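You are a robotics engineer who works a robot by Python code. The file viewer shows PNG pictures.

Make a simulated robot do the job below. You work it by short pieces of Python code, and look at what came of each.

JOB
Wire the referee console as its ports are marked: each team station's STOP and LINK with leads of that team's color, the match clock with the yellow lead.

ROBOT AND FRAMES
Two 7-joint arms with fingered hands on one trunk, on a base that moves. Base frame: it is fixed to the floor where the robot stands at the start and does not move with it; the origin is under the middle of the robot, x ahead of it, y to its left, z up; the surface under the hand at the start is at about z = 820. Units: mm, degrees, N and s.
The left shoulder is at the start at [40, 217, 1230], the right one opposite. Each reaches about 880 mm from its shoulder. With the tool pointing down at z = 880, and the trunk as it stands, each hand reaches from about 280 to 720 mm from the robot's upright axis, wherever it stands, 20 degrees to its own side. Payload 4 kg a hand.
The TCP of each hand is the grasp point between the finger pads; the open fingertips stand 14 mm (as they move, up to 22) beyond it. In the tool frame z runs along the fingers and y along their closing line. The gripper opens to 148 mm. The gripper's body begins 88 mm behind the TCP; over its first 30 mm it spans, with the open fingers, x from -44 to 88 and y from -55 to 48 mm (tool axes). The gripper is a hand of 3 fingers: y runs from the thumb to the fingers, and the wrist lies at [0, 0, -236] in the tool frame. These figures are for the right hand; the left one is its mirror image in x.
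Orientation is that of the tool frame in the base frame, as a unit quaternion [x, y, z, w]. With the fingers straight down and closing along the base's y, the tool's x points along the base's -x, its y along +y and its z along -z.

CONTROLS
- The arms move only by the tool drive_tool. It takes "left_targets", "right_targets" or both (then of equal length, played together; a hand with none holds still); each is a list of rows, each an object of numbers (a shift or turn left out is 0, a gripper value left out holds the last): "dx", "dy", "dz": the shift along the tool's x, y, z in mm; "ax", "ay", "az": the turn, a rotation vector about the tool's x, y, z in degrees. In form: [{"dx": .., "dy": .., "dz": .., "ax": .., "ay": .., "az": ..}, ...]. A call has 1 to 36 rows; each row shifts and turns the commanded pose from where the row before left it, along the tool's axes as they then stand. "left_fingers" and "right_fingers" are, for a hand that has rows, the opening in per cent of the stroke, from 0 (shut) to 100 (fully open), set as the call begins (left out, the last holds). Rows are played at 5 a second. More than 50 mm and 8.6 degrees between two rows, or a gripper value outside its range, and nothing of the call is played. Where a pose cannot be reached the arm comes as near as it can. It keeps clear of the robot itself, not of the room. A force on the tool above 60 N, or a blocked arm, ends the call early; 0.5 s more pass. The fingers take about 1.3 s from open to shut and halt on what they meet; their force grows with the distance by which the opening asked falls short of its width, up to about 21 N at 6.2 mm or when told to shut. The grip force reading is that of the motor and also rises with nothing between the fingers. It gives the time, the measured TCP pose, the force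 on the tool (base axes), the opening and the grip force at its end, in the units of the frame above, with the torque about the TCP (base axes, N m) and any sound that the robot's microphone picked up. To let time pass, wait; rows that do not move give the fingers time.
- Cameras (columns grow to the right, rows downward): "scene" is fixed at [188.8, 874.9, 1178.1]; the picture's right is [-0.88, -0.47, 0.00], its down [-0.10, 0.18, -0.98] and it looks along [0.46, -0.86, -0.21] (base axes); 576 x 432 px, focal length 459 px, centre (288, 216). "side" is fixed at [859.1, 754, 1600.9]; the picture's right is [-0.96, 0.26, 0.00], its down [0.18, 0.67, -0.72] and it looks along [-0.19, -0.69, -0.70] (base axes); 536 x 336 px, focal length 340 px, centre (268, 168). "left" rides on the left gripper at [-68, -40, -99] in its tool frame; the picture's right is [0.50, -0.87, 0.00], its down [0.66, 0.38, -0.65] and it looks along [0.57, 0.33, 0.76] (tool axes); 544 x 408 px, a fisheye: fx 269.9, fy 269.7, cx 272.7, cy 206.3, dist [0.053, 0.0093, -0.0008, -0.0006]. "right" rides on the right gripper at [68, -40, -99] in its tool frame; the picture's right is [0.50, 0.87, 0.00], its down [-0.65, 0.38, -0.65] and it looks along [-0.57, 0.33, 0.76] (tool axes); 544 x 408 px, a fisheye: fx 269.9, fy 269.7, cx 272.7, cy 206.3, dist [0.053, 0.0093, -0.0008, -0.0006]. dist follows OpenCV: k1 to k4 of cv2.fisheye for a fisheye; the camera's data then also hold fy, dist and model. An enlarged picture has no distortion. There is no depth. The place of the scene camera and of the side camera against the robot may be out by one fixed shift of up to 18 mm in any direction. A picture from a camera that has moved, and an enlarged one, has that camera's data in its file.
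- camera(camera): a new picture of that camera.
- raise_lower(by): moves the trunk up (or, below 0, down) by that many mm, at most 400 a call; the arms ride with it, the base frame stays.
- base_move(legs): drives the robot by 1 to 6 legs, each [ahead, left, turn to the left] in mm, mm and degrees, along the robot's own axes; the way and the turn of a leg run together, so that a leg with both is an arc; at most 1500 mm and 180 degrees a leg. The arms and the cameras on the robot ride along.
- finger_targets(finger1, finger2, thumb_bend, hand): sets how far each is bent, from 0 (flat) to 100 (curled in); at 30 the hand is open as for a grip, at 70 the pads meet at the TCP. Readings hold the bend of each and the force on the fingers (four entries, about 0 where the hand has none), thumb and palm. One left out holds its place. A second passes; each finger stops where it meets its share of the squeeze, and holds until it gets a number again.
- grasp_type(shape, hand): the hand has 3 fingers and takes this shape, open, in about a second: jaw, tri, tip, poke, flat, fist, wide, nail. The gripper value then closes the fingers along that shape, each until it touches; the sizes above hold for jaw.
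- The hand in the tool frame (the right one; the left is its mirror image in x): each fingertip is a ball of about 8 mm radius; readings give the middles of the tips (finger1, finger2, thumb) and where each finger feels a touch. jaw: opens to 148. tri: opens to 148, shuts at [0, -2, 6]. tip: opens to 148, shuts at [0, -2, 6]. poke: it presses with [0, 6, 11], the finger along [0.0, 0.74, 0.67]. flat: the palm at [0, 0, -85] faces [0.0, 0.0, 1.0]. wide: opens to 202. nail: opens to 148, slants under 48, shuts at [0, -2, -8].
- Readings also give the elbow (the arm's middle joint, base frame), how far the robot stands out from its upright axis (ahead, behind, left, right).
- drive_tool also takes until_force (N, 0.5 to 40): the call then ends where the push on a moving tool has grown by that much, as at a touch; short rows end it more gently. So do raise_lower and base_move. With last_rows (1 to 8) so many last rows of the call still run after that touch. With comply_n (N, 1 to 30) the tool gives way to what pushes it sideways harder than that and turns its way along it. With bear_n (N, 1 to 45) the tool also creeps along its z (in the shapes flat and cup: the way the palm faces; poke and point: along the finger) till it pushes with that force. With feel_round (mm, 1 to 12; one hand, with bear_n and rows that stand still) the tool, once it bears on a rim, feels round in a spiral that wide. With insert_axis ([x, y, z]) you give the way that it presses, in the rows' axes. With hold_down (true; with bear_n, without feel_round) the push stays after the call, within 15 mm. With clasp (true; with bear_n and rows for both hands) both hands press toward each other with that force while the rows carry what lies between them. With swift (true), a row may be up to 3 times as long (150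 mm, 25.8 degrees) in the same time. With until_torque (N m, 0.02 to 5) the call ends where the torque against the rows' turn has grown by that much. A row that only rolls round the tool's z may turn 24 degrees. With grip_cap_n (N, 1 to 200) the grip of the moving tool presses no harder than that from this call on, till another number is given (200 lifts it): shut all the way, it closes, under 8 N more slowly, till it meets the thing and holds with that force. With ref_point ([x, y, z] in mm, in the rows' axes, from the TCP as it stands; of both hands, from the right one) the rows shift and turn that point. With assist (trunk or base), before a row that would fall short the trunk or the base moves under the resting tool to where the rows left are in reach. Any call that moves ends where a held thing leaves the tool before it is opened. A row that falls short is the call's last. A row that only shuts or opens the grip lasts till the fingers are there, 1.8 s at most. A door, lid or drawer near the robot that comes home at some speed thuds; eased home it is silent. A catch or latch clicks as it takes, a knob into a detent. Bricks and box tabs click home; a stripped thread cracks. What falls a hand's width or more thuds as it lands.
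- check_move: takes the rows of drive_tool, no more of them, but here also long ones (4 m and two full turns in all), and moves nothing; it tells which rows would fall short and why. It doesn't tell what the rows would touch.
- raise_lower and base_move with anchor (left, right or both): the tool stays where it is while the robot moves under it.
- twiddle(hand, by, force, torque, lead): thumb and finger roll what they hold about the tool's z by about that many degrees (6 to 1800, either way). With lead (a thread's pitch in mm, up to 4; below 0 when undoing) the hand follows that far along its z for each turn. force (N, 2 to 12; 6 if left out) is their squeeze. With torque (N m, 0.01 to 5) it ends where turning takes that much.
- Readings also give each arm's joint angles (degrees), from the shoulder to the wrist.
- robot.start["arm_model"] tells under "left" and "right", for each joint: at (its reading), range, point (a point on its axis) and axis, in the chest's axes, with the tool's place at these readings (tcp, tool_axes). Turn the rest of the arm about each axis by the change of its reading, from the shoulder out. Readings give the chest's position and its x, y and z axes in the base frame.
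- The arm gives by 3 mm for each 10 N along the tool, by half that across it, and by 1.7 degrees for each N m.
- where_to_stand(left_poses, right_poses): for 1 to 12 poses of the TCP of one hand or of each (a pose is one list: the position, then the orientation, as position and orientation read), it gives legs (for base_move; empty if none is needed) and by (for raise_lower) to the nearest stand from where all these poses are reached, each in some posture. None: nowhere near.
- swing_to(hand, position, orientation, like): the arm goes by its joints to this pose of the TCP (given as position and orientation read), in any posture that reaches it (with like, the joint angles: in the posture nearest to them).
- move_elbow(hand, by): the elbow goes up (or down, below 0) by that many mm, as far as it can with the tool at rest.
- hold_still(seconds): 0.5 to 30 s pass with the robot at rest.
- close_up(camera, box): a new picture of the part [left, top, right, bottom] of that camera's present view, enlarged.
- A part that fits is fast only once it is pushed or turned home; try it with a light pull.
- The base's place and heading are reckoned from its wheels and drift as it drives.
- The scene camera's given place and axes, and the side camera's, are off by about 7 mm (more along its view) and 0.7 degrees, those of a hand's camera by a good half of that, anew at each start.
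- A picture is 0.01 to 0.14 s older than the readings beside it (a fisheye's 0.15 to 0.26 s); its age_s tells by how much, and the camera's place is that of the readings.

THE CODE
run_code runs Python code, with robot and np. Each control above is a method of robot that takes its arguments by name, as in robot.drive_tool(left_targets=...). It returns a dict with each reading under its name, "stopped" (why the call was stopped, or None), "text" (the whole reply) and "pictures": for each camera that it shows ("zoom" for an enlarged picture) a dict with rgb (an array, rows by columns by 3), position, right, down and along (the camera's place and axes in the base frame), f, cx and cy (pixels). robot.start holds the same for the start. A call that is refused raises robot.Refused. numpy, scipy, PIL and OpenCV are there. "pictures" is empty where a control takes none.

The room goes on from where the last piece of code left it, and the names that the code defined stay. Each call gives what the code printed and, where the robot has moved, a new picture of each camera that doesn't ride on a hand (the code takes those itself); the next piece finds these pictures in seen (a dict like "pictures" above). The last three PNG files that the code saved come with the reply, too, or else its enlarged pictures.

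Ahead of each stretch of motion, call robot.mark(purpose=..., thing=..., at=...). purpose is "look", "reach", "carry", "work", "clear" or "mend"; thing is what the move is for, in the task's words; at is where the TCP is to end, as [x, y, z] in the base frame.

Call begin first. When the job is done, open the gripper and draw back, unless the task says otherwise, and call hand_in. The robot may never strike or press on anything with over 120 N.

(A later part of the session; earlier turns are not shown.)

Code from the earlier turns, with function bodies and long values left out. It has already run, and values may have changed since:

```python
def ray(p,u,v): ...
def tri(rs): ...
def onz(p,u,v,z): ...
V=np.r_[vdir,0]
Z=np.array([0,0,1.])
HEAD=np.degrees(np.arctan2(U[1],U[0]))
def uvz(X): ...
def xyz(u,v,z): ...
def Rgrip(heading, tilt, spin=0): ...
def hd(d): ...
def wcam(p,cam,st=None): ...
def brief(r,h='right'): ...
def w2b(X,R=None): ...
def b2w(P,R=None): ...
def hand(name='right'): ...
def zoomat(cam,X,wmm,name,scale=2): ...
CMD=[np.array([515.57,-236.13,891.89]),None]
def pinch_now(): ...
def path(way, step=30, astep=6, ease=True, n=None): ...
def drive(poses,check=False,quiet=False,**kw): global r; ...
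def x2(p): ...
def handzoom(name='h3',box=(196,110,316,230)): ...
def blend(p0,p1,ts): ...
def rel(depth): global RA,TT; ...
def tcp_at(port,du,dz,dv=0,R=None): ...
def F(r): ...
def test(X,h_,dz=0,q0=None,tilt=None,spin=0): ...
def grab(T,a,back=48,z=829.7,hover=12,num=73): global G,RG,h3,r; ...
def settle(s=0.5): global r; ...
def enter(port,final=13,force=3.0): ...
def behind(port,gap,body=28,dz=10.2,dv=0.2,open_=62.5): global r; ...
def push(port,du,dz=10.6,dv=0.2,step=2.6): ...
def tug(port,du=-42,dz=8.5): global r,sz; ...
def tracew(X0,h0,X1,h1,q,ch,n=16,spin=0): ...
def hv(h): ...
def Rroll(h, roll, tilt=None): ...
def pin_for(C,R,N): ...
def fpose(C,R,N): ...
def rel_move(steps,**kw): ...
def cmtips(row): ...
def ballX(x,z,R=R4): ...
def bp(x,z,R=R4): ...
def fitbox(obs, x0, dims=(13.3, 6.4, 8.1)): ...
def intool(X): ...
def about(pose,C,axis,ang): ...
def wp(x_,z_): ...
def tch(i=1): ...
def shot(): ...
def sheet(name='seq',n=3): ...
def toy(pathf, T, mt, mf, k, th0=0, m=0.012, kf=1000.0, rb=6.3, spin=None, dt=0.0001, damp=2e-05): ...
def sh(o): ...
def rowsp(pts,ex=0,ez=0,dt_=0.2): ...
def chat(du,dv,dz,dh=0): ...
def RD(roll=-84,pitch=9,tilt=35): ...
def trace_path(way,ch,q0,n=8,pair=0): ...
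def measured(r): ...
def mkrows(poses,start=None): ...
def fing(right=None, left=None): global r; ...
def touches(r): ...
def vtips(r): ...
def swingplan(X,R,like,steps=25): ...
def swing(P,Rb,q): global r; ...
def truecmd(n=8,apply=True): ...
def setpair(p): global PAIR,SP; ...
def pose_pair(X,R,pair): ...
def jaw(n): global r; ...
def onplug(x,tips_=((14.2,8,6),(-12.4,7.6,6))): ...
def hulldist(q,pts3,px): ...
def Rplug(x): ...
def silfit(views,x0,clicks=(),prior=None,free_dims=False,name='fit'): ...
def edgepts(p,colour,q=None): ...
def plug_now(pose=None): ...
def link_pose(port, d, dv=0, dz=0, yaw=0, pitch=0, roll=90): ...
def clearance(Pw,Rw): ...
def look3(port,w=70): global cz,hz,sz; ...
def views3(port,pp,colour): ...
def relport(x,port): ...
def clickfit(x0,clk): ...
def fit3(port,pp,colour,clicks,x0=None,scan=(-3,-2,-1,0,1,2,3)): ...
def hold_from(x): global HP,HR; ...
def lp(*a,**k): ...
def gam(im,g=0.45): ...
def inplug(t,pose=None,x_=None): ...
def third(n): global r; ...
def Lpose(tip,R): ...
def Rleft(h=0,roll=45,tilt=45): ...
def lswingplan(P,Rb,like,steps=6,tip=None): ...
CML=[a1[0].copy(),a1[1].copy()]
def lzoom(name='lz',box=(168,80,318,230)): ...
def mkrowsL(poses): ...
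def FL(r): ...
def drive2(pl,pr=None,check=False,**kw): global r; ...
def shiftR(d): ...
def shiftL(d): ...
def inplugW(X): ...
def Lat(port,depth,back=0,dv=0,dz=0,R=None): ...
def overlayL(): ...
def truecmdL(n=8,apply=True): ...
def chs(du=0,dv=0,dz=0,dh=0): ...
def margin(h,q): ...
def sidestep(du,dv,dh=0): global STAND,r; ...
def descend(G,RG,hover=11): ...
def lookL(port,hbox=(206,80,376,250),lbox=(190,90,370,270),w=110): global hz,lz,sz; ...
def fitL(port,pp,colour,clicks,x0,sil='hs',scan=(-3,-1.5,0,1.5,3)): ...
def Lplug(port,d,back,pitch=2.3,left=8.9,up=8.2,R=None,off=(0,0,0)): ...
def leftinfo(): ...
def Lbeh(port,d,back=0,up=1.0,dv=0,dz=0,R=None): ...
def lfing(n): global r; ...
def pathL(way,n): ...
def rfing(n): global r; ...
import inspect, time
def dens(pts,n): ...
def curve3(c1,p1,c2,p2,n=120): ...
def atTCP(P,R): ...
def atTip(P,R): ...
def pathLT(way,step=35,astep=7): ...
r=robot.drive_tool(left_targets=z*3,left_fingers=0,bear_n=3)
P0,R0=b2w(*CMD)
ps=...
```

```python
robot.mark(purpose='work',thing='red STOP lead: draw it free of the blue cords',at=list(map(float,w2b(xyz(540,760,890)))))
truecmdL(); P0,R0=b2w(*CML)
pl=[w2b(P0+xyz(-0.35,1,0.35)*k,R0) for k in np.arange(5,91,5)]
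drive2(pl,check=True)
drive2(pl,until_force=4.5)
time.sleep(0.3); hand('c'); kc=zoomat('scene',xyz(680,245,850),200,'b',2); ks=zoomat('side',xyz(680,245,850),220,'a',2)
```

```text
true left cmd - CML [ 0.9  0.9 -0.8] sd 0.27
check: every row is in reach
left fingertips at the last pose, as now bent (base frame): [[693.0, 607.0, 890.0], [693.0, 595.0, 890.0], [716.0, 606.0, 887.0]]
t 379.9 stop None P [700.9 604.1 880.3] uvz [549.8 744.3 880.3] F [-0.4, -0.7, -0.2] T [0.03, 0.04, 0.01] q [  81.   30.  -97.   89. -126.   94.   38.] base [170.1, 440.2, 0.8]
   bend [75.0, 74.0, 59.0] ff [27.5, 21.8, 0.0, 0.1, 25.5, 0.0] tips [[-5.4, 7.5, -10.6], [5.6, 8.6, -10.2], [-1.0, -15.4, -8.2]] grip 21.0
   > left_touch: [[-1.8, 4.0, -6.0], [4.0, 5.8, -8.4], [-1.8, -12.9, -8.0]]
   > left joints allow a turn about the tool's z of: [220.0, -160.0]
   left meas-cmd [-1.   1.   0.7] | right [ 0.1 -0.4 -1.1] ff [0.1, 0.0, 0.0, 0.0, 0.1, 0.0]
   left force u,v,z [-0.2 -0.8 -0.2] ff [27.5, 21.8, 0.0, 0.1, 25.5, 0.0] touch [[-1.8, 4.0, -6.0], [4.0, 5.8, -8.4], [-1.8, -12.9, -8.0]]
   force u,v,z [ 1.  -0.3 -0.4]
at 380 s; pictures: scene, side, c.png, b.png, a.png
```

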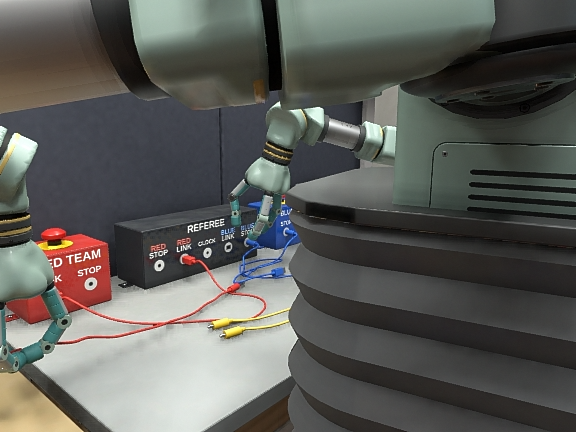

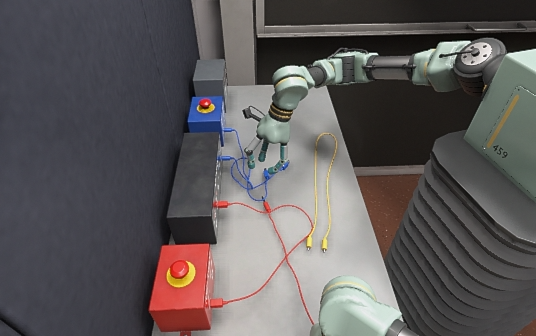

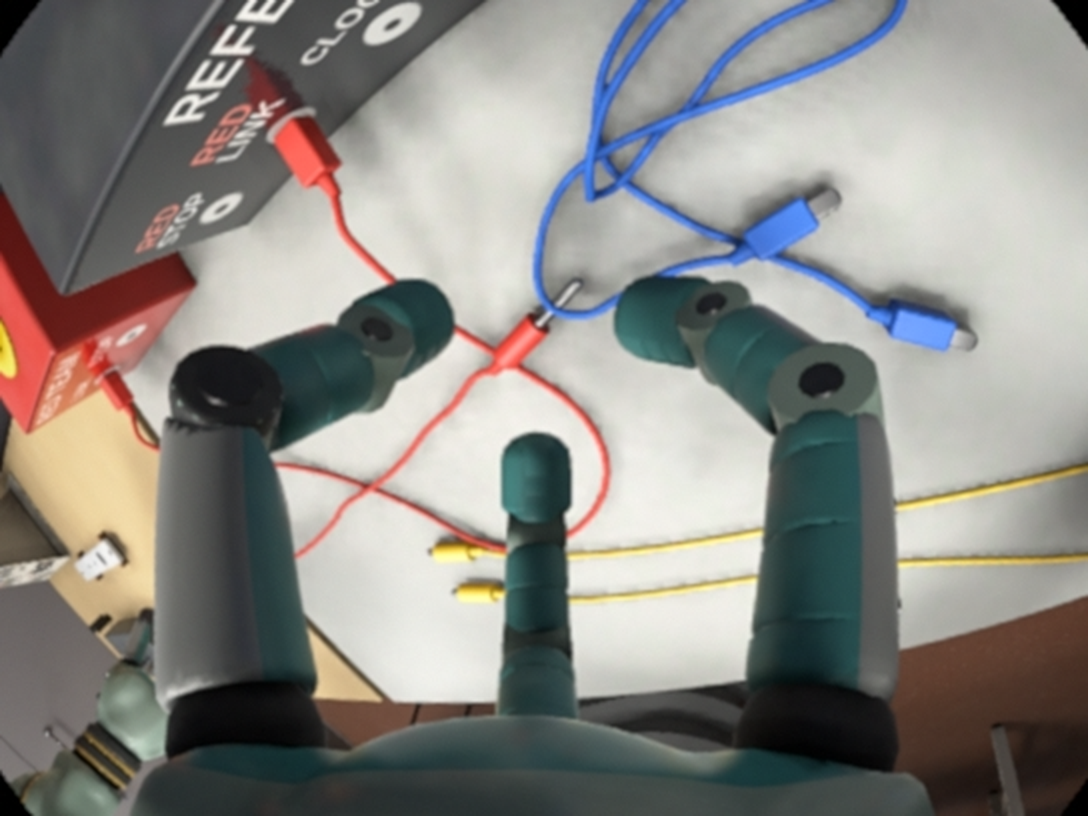

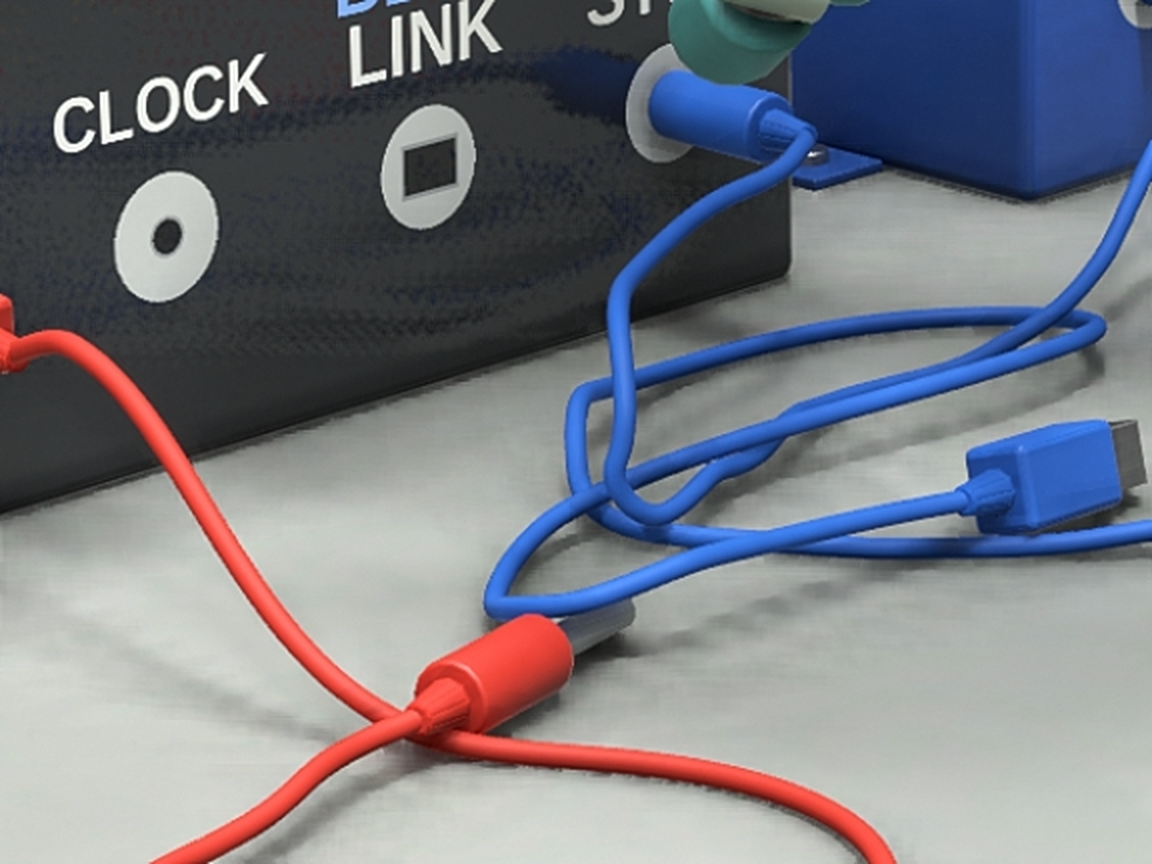

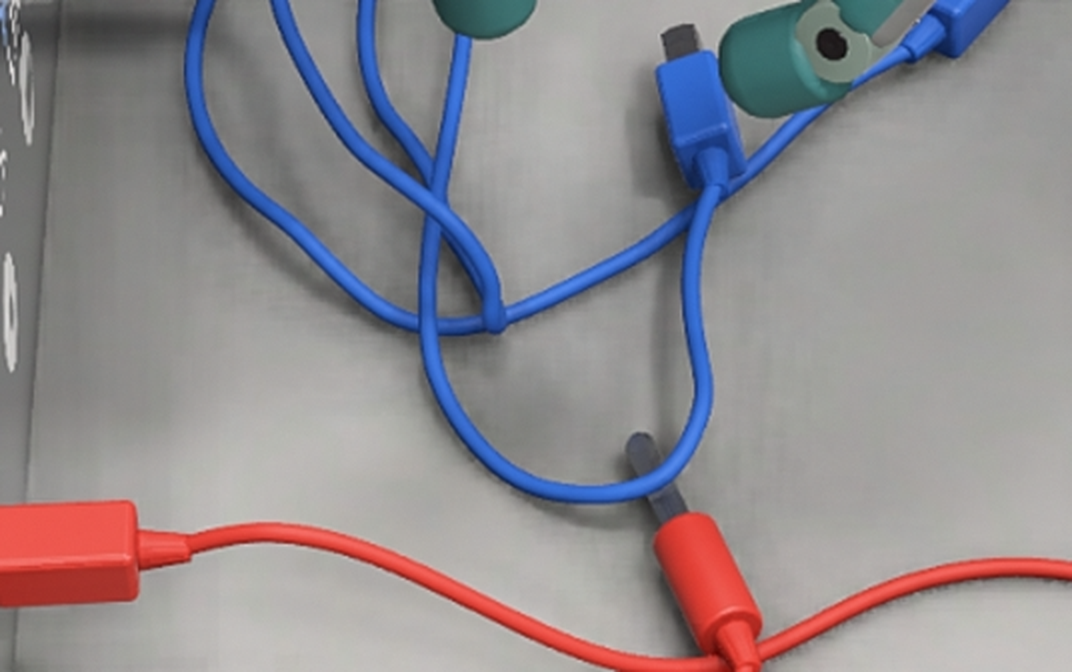

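```python
truecmdL(); truecmd()
P0,R0=b2w(*CML)
X,Rr0=pinch_now()
wayR=[(xyz(640,330,925),Rgrip(HEAD-25,30)),(xyz(628,392,880),Rgrip(HEAD-72,35))]
pr=path(wayR,step=25,astep=6.5); n=len(pr); print(n)
t=np.arange(1,n+1)/(n*0.6); t=np.clip(t,0,1); t=0.5*t+0.5*(3*t**2-2*t**3)
pl=[w2b(P0+xyz(-0.28,1,-0.2)*72*k,R0) for k in t]
drive2(pl,pr,check=True)
print(trace_path([(X,Rr0)]+wayR+[(xyz(635,378,830),Rgrip(HEAD-72,35)),(xyz(660,380,865),Rgrip(HEAD-30,35)),(xyz(723,374,867),Rgrip(HEAD,35))],chs(),r['right_joint angles']))
```

```text
true left cmd - CML [-0.7 -0.1 -0.7] sd 0.23
   true cmd - CMD [ 0.5  0.1 -0. ] sd 0.22
20
check: every row is in reach
left fingertips at the last pose, as now bent (base frame): [[689.0, 682.0, 876.0], [689.0, 671.0, 874.0], [712.0, 680.0, 872.0]]
right fingertips at the last pose, as now bent (base frame): [[677.0, 262.0, 877.0], [729.0, 266.0, 877.0], [707.0, 226.0, 903.0]]
(4, 0.2, [array([  57,   62,  -58,  107, -141,   94,    0]), array([  88,   41, -105,  113, -160,  107,   83]), array([  91,   13, -121,   82, -136,  112,  121]), array([  85,   13, -122,   78, -138,  107,  122]), array([  95,   21, -130,  100, -149,   89,  110]), array([  93,   32, -126,   96, -152,   65,   85])], array([ 513.,  158., 1229.]))
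at 380 s; pictures: scene, side
```

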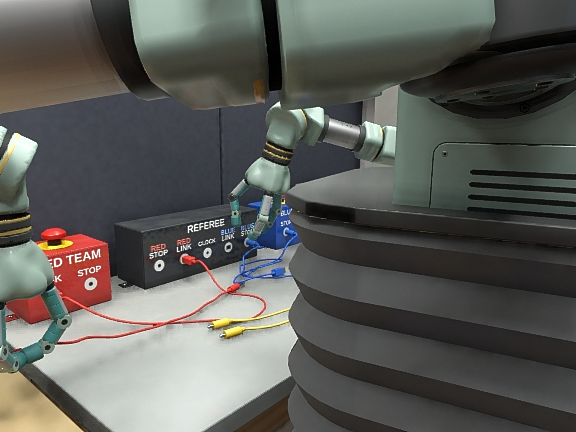

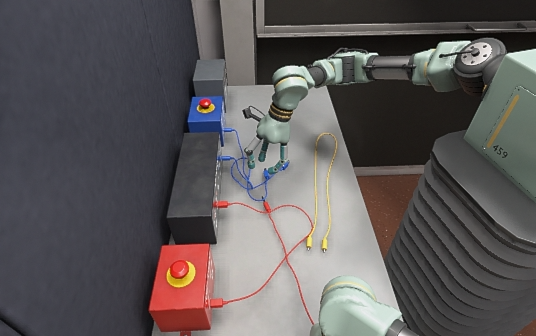

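```python
full=path(wayR+[(xyz(635,378,830),Rgrip(HEAD-72,35)),(xyz(660,380,865),Rgrip(HEAD-30,35)),(xyz(723,374,867),Rgrip(HEAD,35)),(xyz(750,374,867),Rgrip(HEAD,35))],step=40,astep=9)
print(len(full)); drive(full,check=True)
robot.mark(purpose='reach',thing='red STOP lead, far plug',at=list(map(float,w2b(xyz(635,378,840)))))
r=robot.finger_targets(finger1=62.5,finger2=62.5,thumb_bend=100,hand='right'); print(r['right_bend'])
drive2(pl,pr+[]); brief(r); time.sleep(0.3)
hand('c'); hz=handzoom('hz',(176,60,376,260)); ks=zoomat('side',xyz(640,370,830),220,'a',2)
```

```text
27
check: every row is in reach
right fingertips at the last pose, as now bent (base frame): [[808.0, 190.0, 863.0], [820.0, 240.0, 864.0], [851.0, 206.0, 890.0]]
[62.0, 62.0, 100.0]
t 386.7 stop None P [695.3 678.7 863.8] uvz [527.8 815.8 863.8] F [0.0, -0.1, -0.5] T [-0.04, 0.01, 0.03] q [  80.   39.  -97.   90. -125.   92.   32.] base [170.1, 440.2, 0.8]
   bend [75.0, 75.0, 58.0] ff [26.2, 19.4, 0.0, 0.0, 25.8, 0.1] tips [[-6.1, 6.2, -11.3], [7.6, 7.5, -8.9], [0.4, -16.6, -7.4]] grip 21.3
   > left_touch: [[-1.6, 2.4, -6.3], [3.8, 5.4, -7.5], [-1.6, -12.0, -8.0]]
   > left joints allow a turn about the tool's z of: [210.0, -160.0]
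   > right joints allow a turn about the tool's z of: [70.0, -300.0]
   left meas-cmd [-2.2  0.5 -0.8] | right [-0.9 -0.2  0.9] ff [0.0, 0.1, 0.0, 0.1, 0.1, 0.0]
   left force u,v,z [ 0.  -0.1 -0.5] ff [26.2, 19.4, 0.0, 0.0, 25.8, 0.1] touch [[-1.6, 2.4, -6.3], [3.8, 5.4, -7.5], [-1.6, -12.0, -8.0]]
   force u,v,z [-0.1  0.7  0.4]
t 386.7 stop None P [701.8 253.7 890.8] uvz [628.2 402.7 890.8] F [0.1, 0.7, 0.4] T [-0.02, -0.01, 0.02] q [  89.   15. -115.   85. -144.  120.  117.] base [170.1, 440.2, 0.8]
   bend [62.0, 62.0, 100.0] ff [0.0, 0.1, 0.0, 0.1, 0.1, 0.0] tips [[20.4, 11.5, 5.9], [-20.3, 11.1, 6.0], [-0.1, 28.8, -39.4]] grip 0.2
   > left_touch: [[-1.6, 2.4, -6.3], [3.8, 5.4, -7.5], [-1.6, -12.0, -8.0]]
   > left joints allow a turn about the tool's z of: [210.0, -160.0]
   > right joints allow a turn about the tool's z of: [70.0, -300.0]
at 387 s; pictures: scene, side, c.png, hz.png, a.png
```

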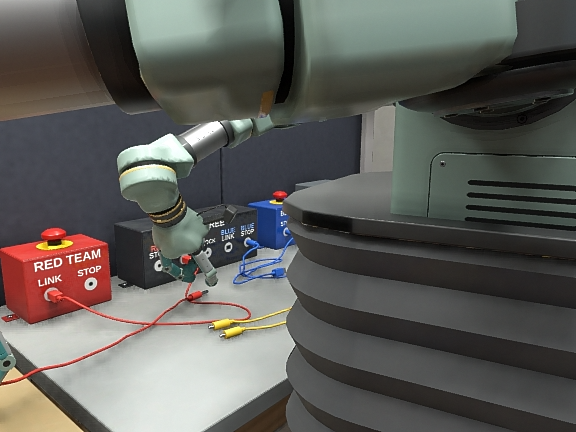

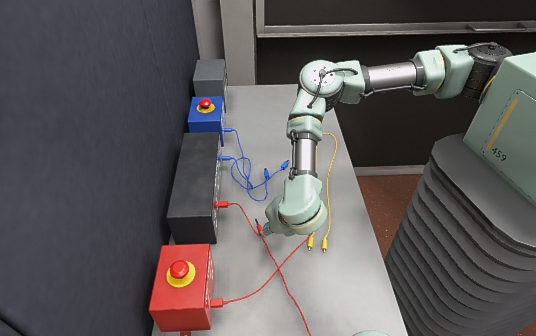

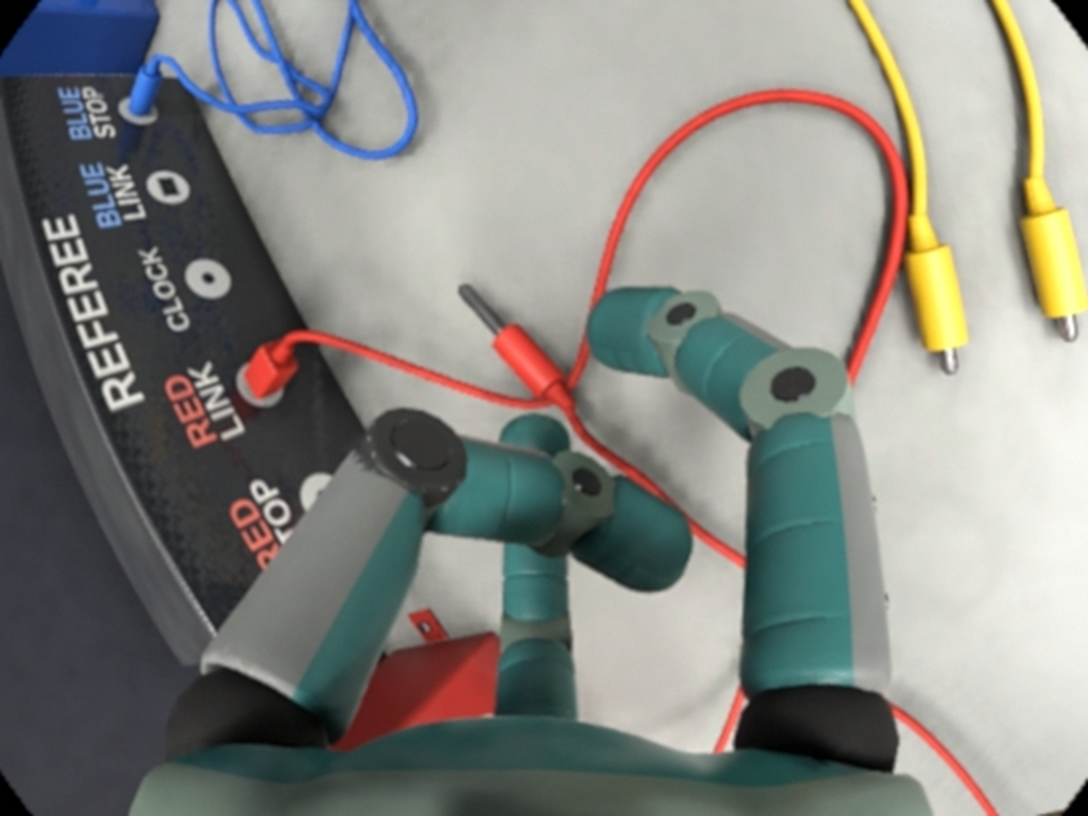

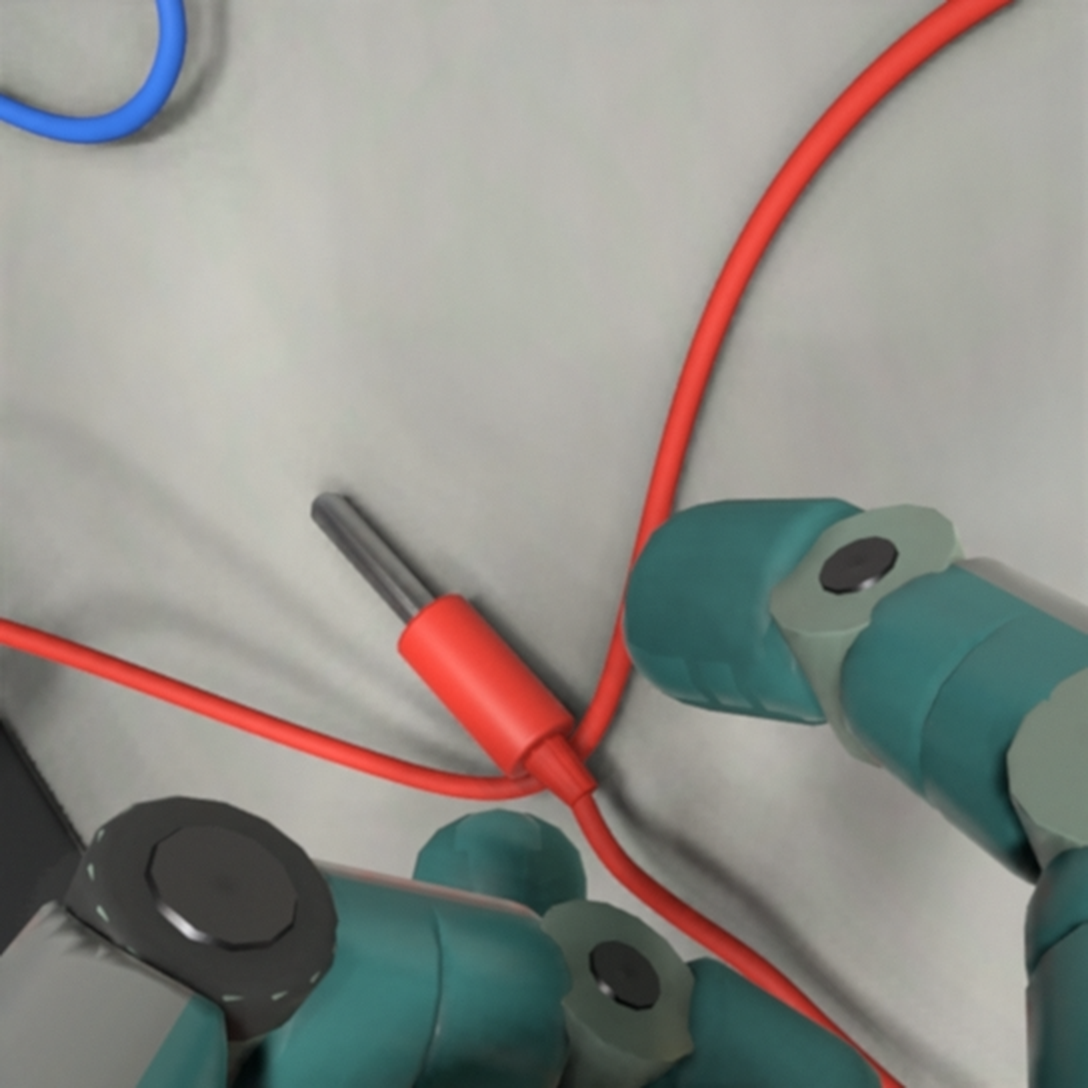

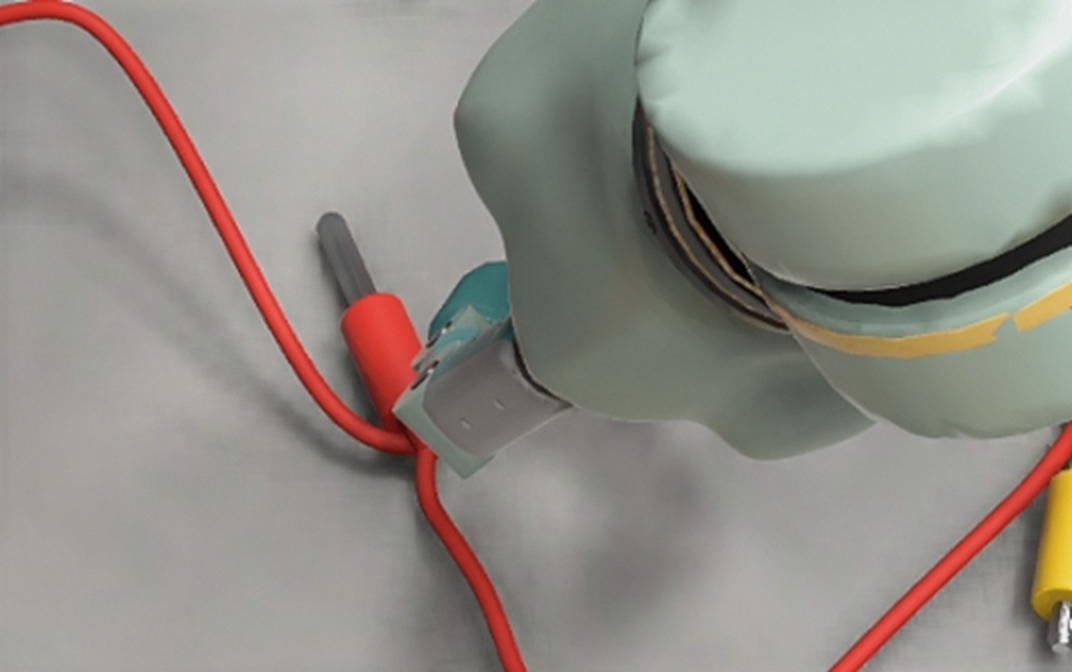

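```python
cz=zoomat('scene',xyz(670,390,830),140,'cz',2)
ch,cs_,cc_=wcam(hz,'right'),wcam(ks,'side'),wcam(cz,'scene')
T,e=tri([ray(ch,324,502),ray(cs_,329,220)]); print('tip',uvz(T),e)
E,e=tri([ray(ch,584,795),ray(cs_,424,458)]); print('rear',uvz(E),e)
a=(T-E); print(np.linalg.norm(a)); a/=np.linalg.norm(a); print('heading',hd(a)-HEAD,'pitch',np.degrees(np.arcsin(a[2])))
f=hv(hd(a)-HEAD); l=hv(hd(a)-HEAD+90)
for px in [(590,740),(612,680),(640,570),(665,480),(710,335)]:
    X=onz(ch,*px,822); print('right arm',uvz(X),'behind tip %.0f left %.0f'%((T-X)@f,(X-T)@l))
A=curve3(ch,[(520,783),(470,789),(400,775),(300,742),(200,705),(100,665)],cs_,[(405,446),(375,438),(335,410),(290,345),(250,275),(205,190)],60)
for p in A[::8]:
    X=xyz(*p[:3]); print('left arm',p,'behind tip %.0f left %.0f'%((T-X)@f,(X-T)@l))
```

```text
tip [681.  334.7 823.2] [0.7918969802344616, 0.7918969802344535]
rear [663.3 398.3 829.1] [0.5765552790651889, 0.5765552790653865]
66.33855635269852
heading -74.5011055898934 pitch -5.157777104108721
right arm [661.1 391.9 822. ] behind tip 60 left -4
right arm [652.  385.8 822. ] behind tip 57 left -14
right arm [638.3 374.4 822. ] behind tip 50 left -31
right arm [627.6 365.9 822. ] behind tip 44 left -43
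right arm [611.3 353.7 822. ] behind tip 37 left -62
left arm [669.7 393.2 829.8   3.8] behind tip 59 left 5
left arm [676.9 390.3 829.7   0.5] behind tip 55 left 11
left arm [683.1 385.3 833.1   0. ] behind tip 48 left 16
left arm [688.  378.5 837.3   0.5] behind tip 40 left 19
left arm [692.3 371.9 841.    0.3] behind tip 33 left 21
left arm [696.6 364.6 844.9   0.1] behind tip 25 left 23
left arm [700.8 357.3 848.9   0.3] behind tip 17 left 25
left arm [704.8 350.  852.8   0.3] behind tip 8 left 27
left arm [706.8 345.4 855.5   7. ] behind tip 3 left 28
at 387 s; pictures: cz.png
```

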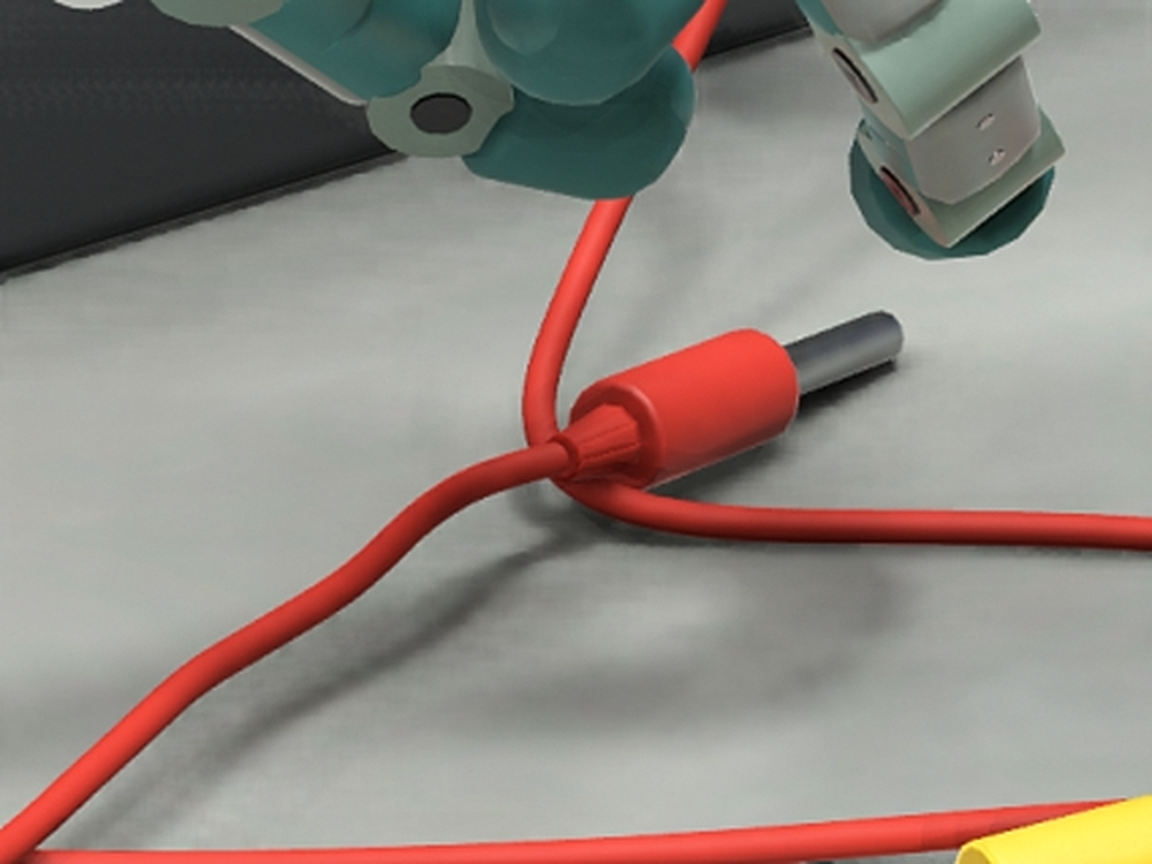

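```python
truecmd()
Xh=onz(ch,324,502,823.2); print('tip by hand cam only',uvz(Xh))
RG=Rgrip(hd(a),23); G=(T+Xh)/2-f*43; G[2]=830.5; print(uvz(G))
rfing(63.7)
ps=path([(G+Z*22,RG),(G+Z*6,RG)],step=12,astep=4); print(len(ps)); drive(ps,quiet=True); F(r); time.sleep(0.3)
hz=handzoom('hz',(196,90,356,250)); cz=zoomat('scene',xyz(670,385,835),120,'cz',2); ks=zoomat('side',xyz(670,375,835),140,'a',2)
```

```text
true cmd - CMD [-0.2  0.3  0.5] sd 0.28
tip by hand cam only [680.3 335.4 823.2]
[669.1 376.5 830.5]
   t 387.8 [63.0, 63.0, 100.0] [[18.0, 11.2, 6.0], [-18.2, 9.8, 6.0]] ff [0.1, 0.0, 0.0, 0.1, 0.1, 0.0]
   force u,v,z [0.3 0.1 0.1]
8
   pinch uvz [668.6 376.  837. ] meas-cmd [-0.6 -0.3  0.5] rot [-0.1  0.1 -0. ]
   force u,v,z [0.3 0.2 0.3]
at 390 s; pictures: scene, side, hz.png, cz.png, a.png
```

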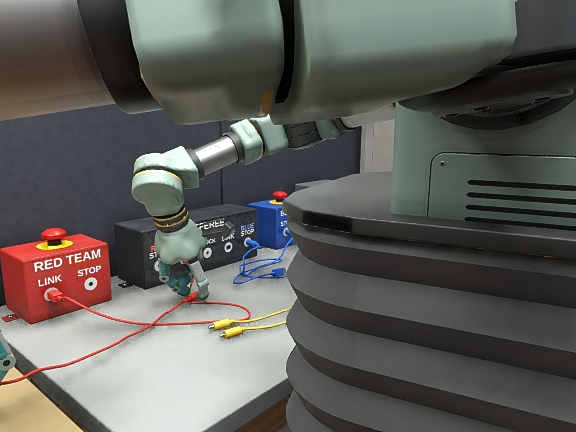

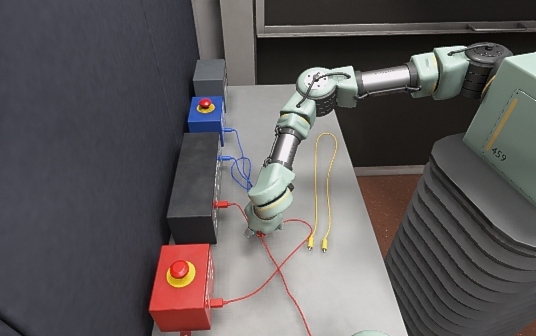

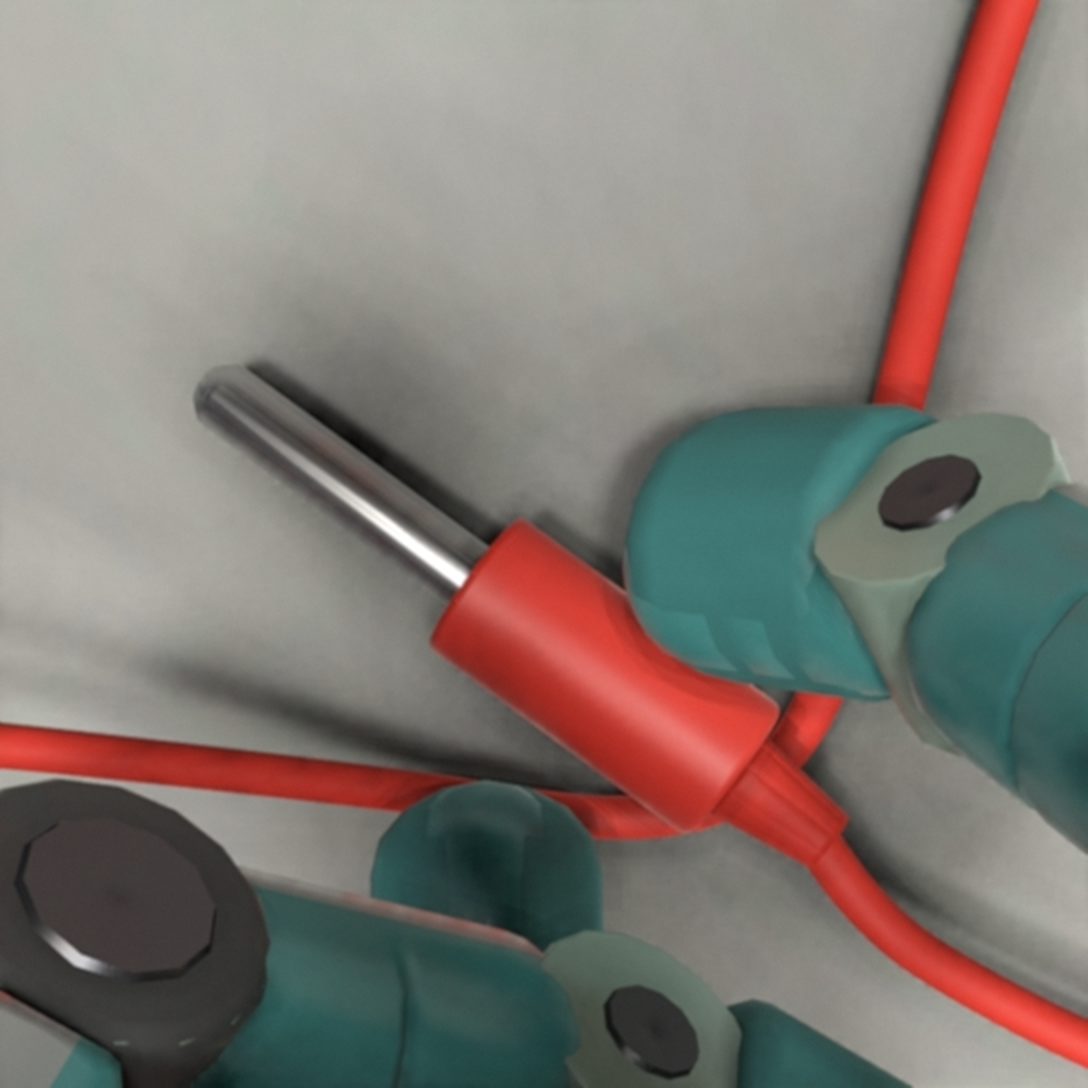

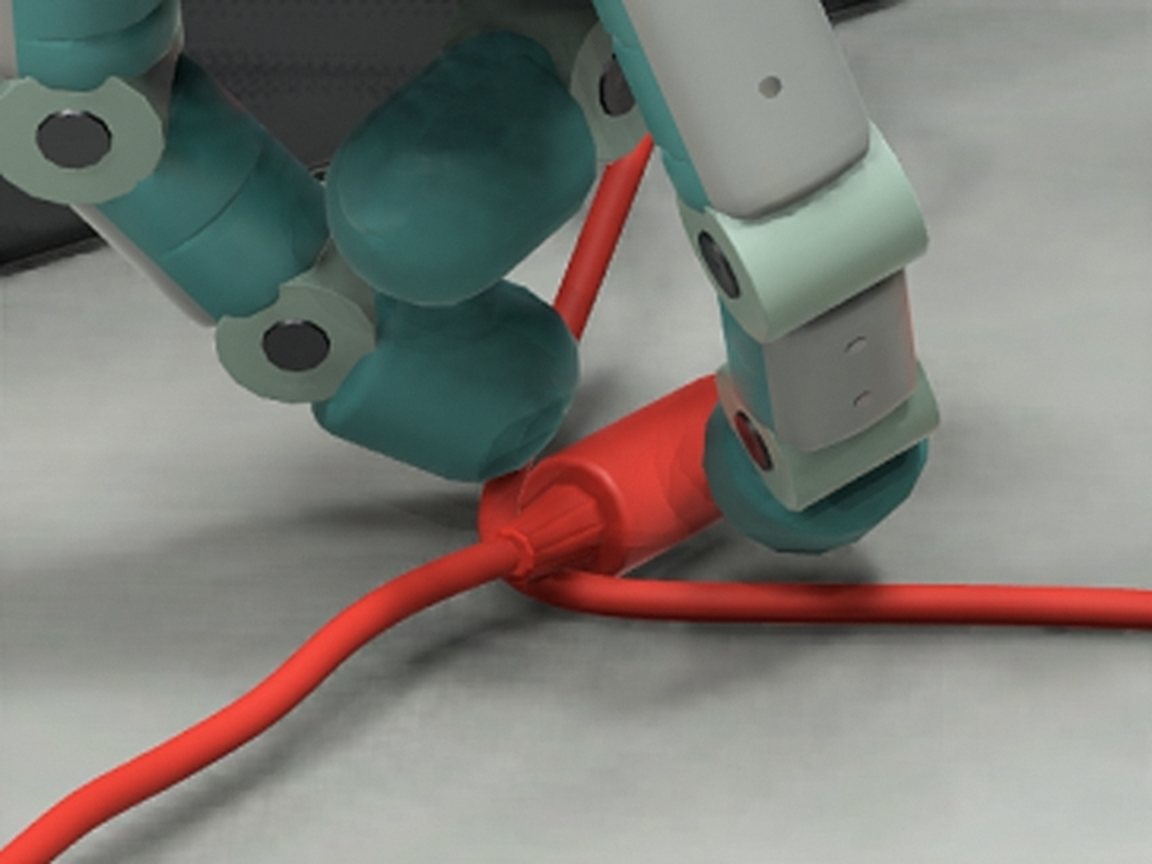

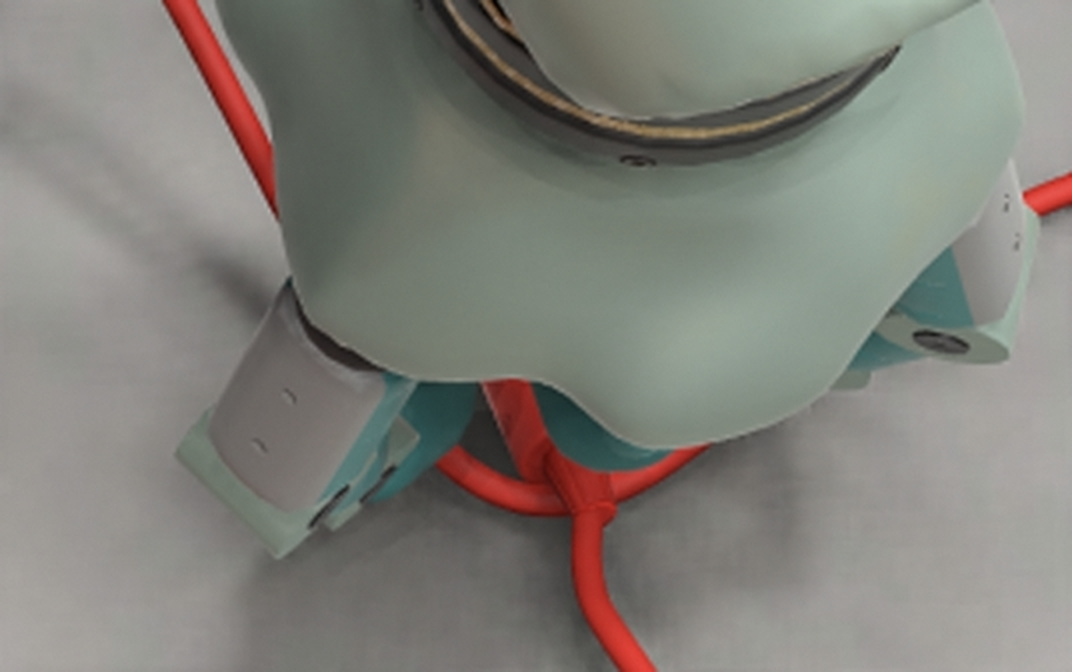

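```python
P0,R0=b2w(*CMD)
ps=[w2b(P0+f*min(k,3)*0.7-l*min(k,3)*0.5-Z*k,R0) for k in (1.5,3,4.2,5.2,6.0,6.5)]
drive(ps,until_force=2.5); touches(r); F(r); time.sleep(0.3)
hz=handzoom('hz',(196,90,356,250)); cz=zoomat('scene',xyz(670,385,835),120,'cz',2)
```

```text
t 391.8 stop stopped in row 6 (right hand): the force on the tool changed by as much as was asked; the commanded pose now lies on the row's line, as far along as the tool got P [740.3 226.1 840.6] uvz [671.9 384.3 840.6] F [0.1, -0.1, 0.9] T [0.01, 0.01, 0.05] q [  81.   22. -107.   75. -140.  106.  112.] base [170.1, 440.2, 0.8]
   bend [63.0, 63.0, 100.0] ff [0.0, 0.0, 0.0, 0.1, 0.1, 0.1] tips [[18.0, 11.2, 6.0], [-18.5, 8.6, 6.1], [-0.1, 28.8, -39.4]] grip 0.0
   > left_touch: [[-2.3, 1.7, -6.3], [4.4, 3.9, -8.3], [-0.3, -12.0, -7.8]]
   > right joints allow a turn about the tool's z of: [70.0, -290.0]
   > stopped in row 6 (right hand): the force on the tool changed by as much as was asked; the commanded pose now lies on the row's line, as far along as the tool got
   pinch uvz [668.  374.2 831.7] meas-cmd [-0.2  0.3  1.7] rot [-0. -0.  0.]
   force u,v,z [ 0.1 -0.1  0.9]
at 392 s; pictures: scene, side, hz.png, cz.png
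```

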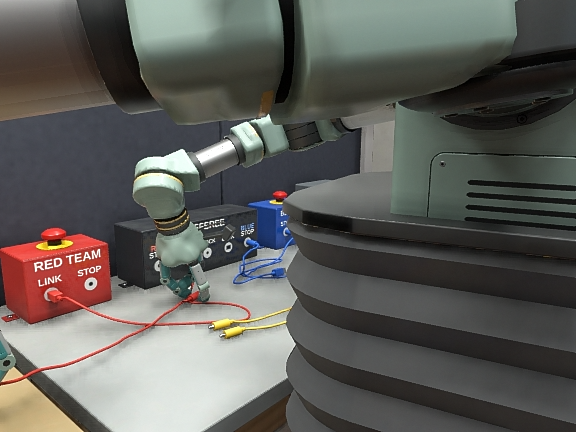

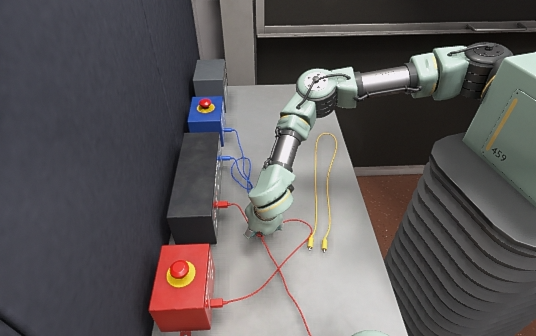

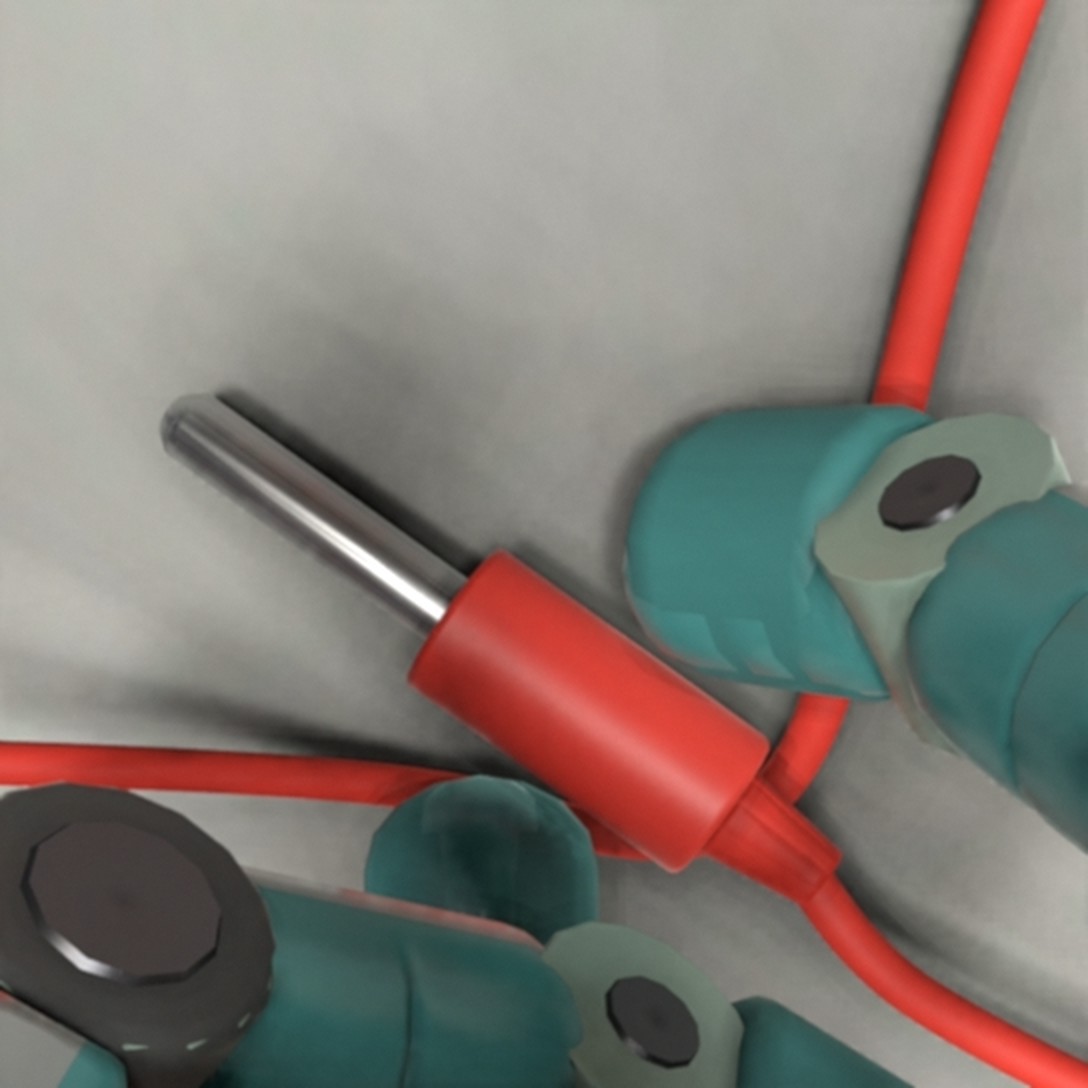

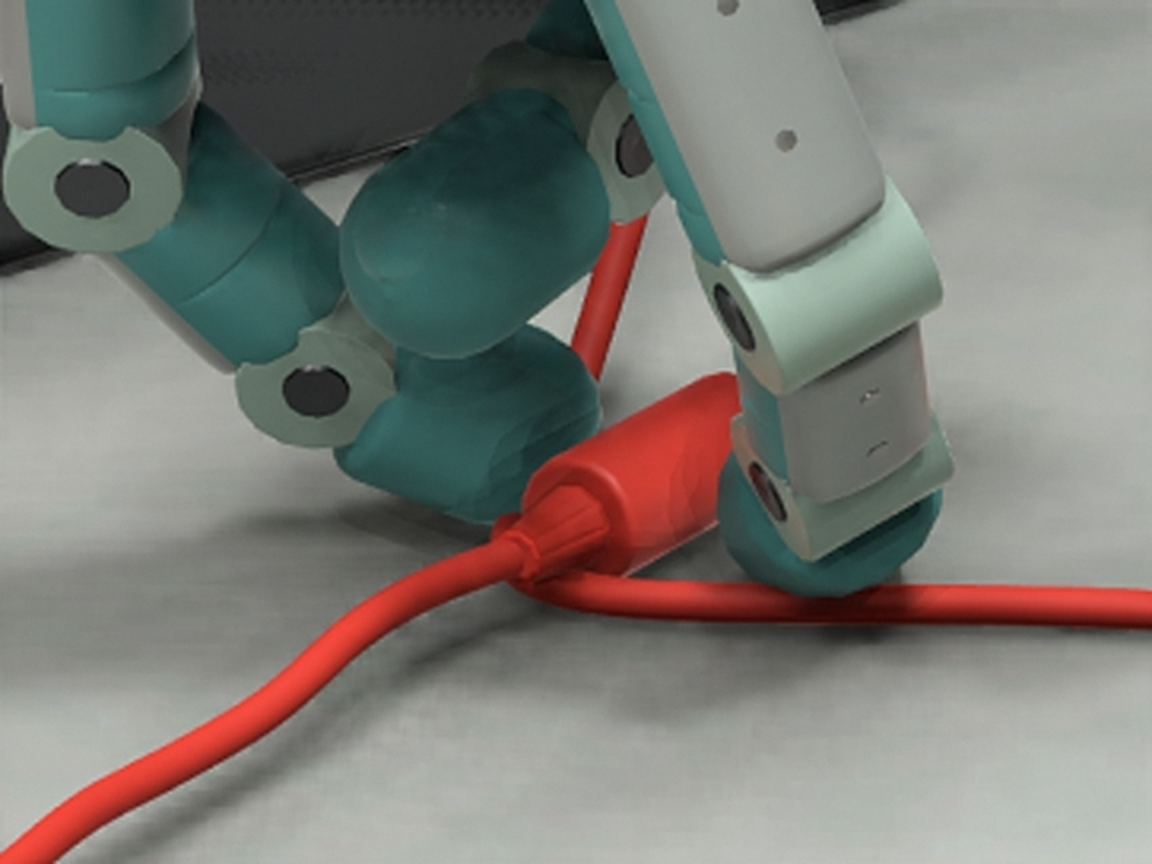

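```python
rfing(73); time.sleep(0.3)
hz=handzoom('hz',(196,90,356,250)); cz=zoomat('scene',xyz(670,385,835),120,'cz',2)
```

```text
t 392.7 [68.0, 69.0, 100.0] [[11.0, 2.9, 6.4], [-8.2, 3.8, 5.4]] ff [5.2, 5.8, 0.1, 0.0, 0.0, 0.0]
   touch f1 x 7.1 down 12.1 fwd 1.9
   touch f2 x -5.0 down 13.3 fwd 2.2
   force u,v,z [-0.2  0.6  0.8]
at 393 s; pictures: scene, side, hz.png, cz.png
```

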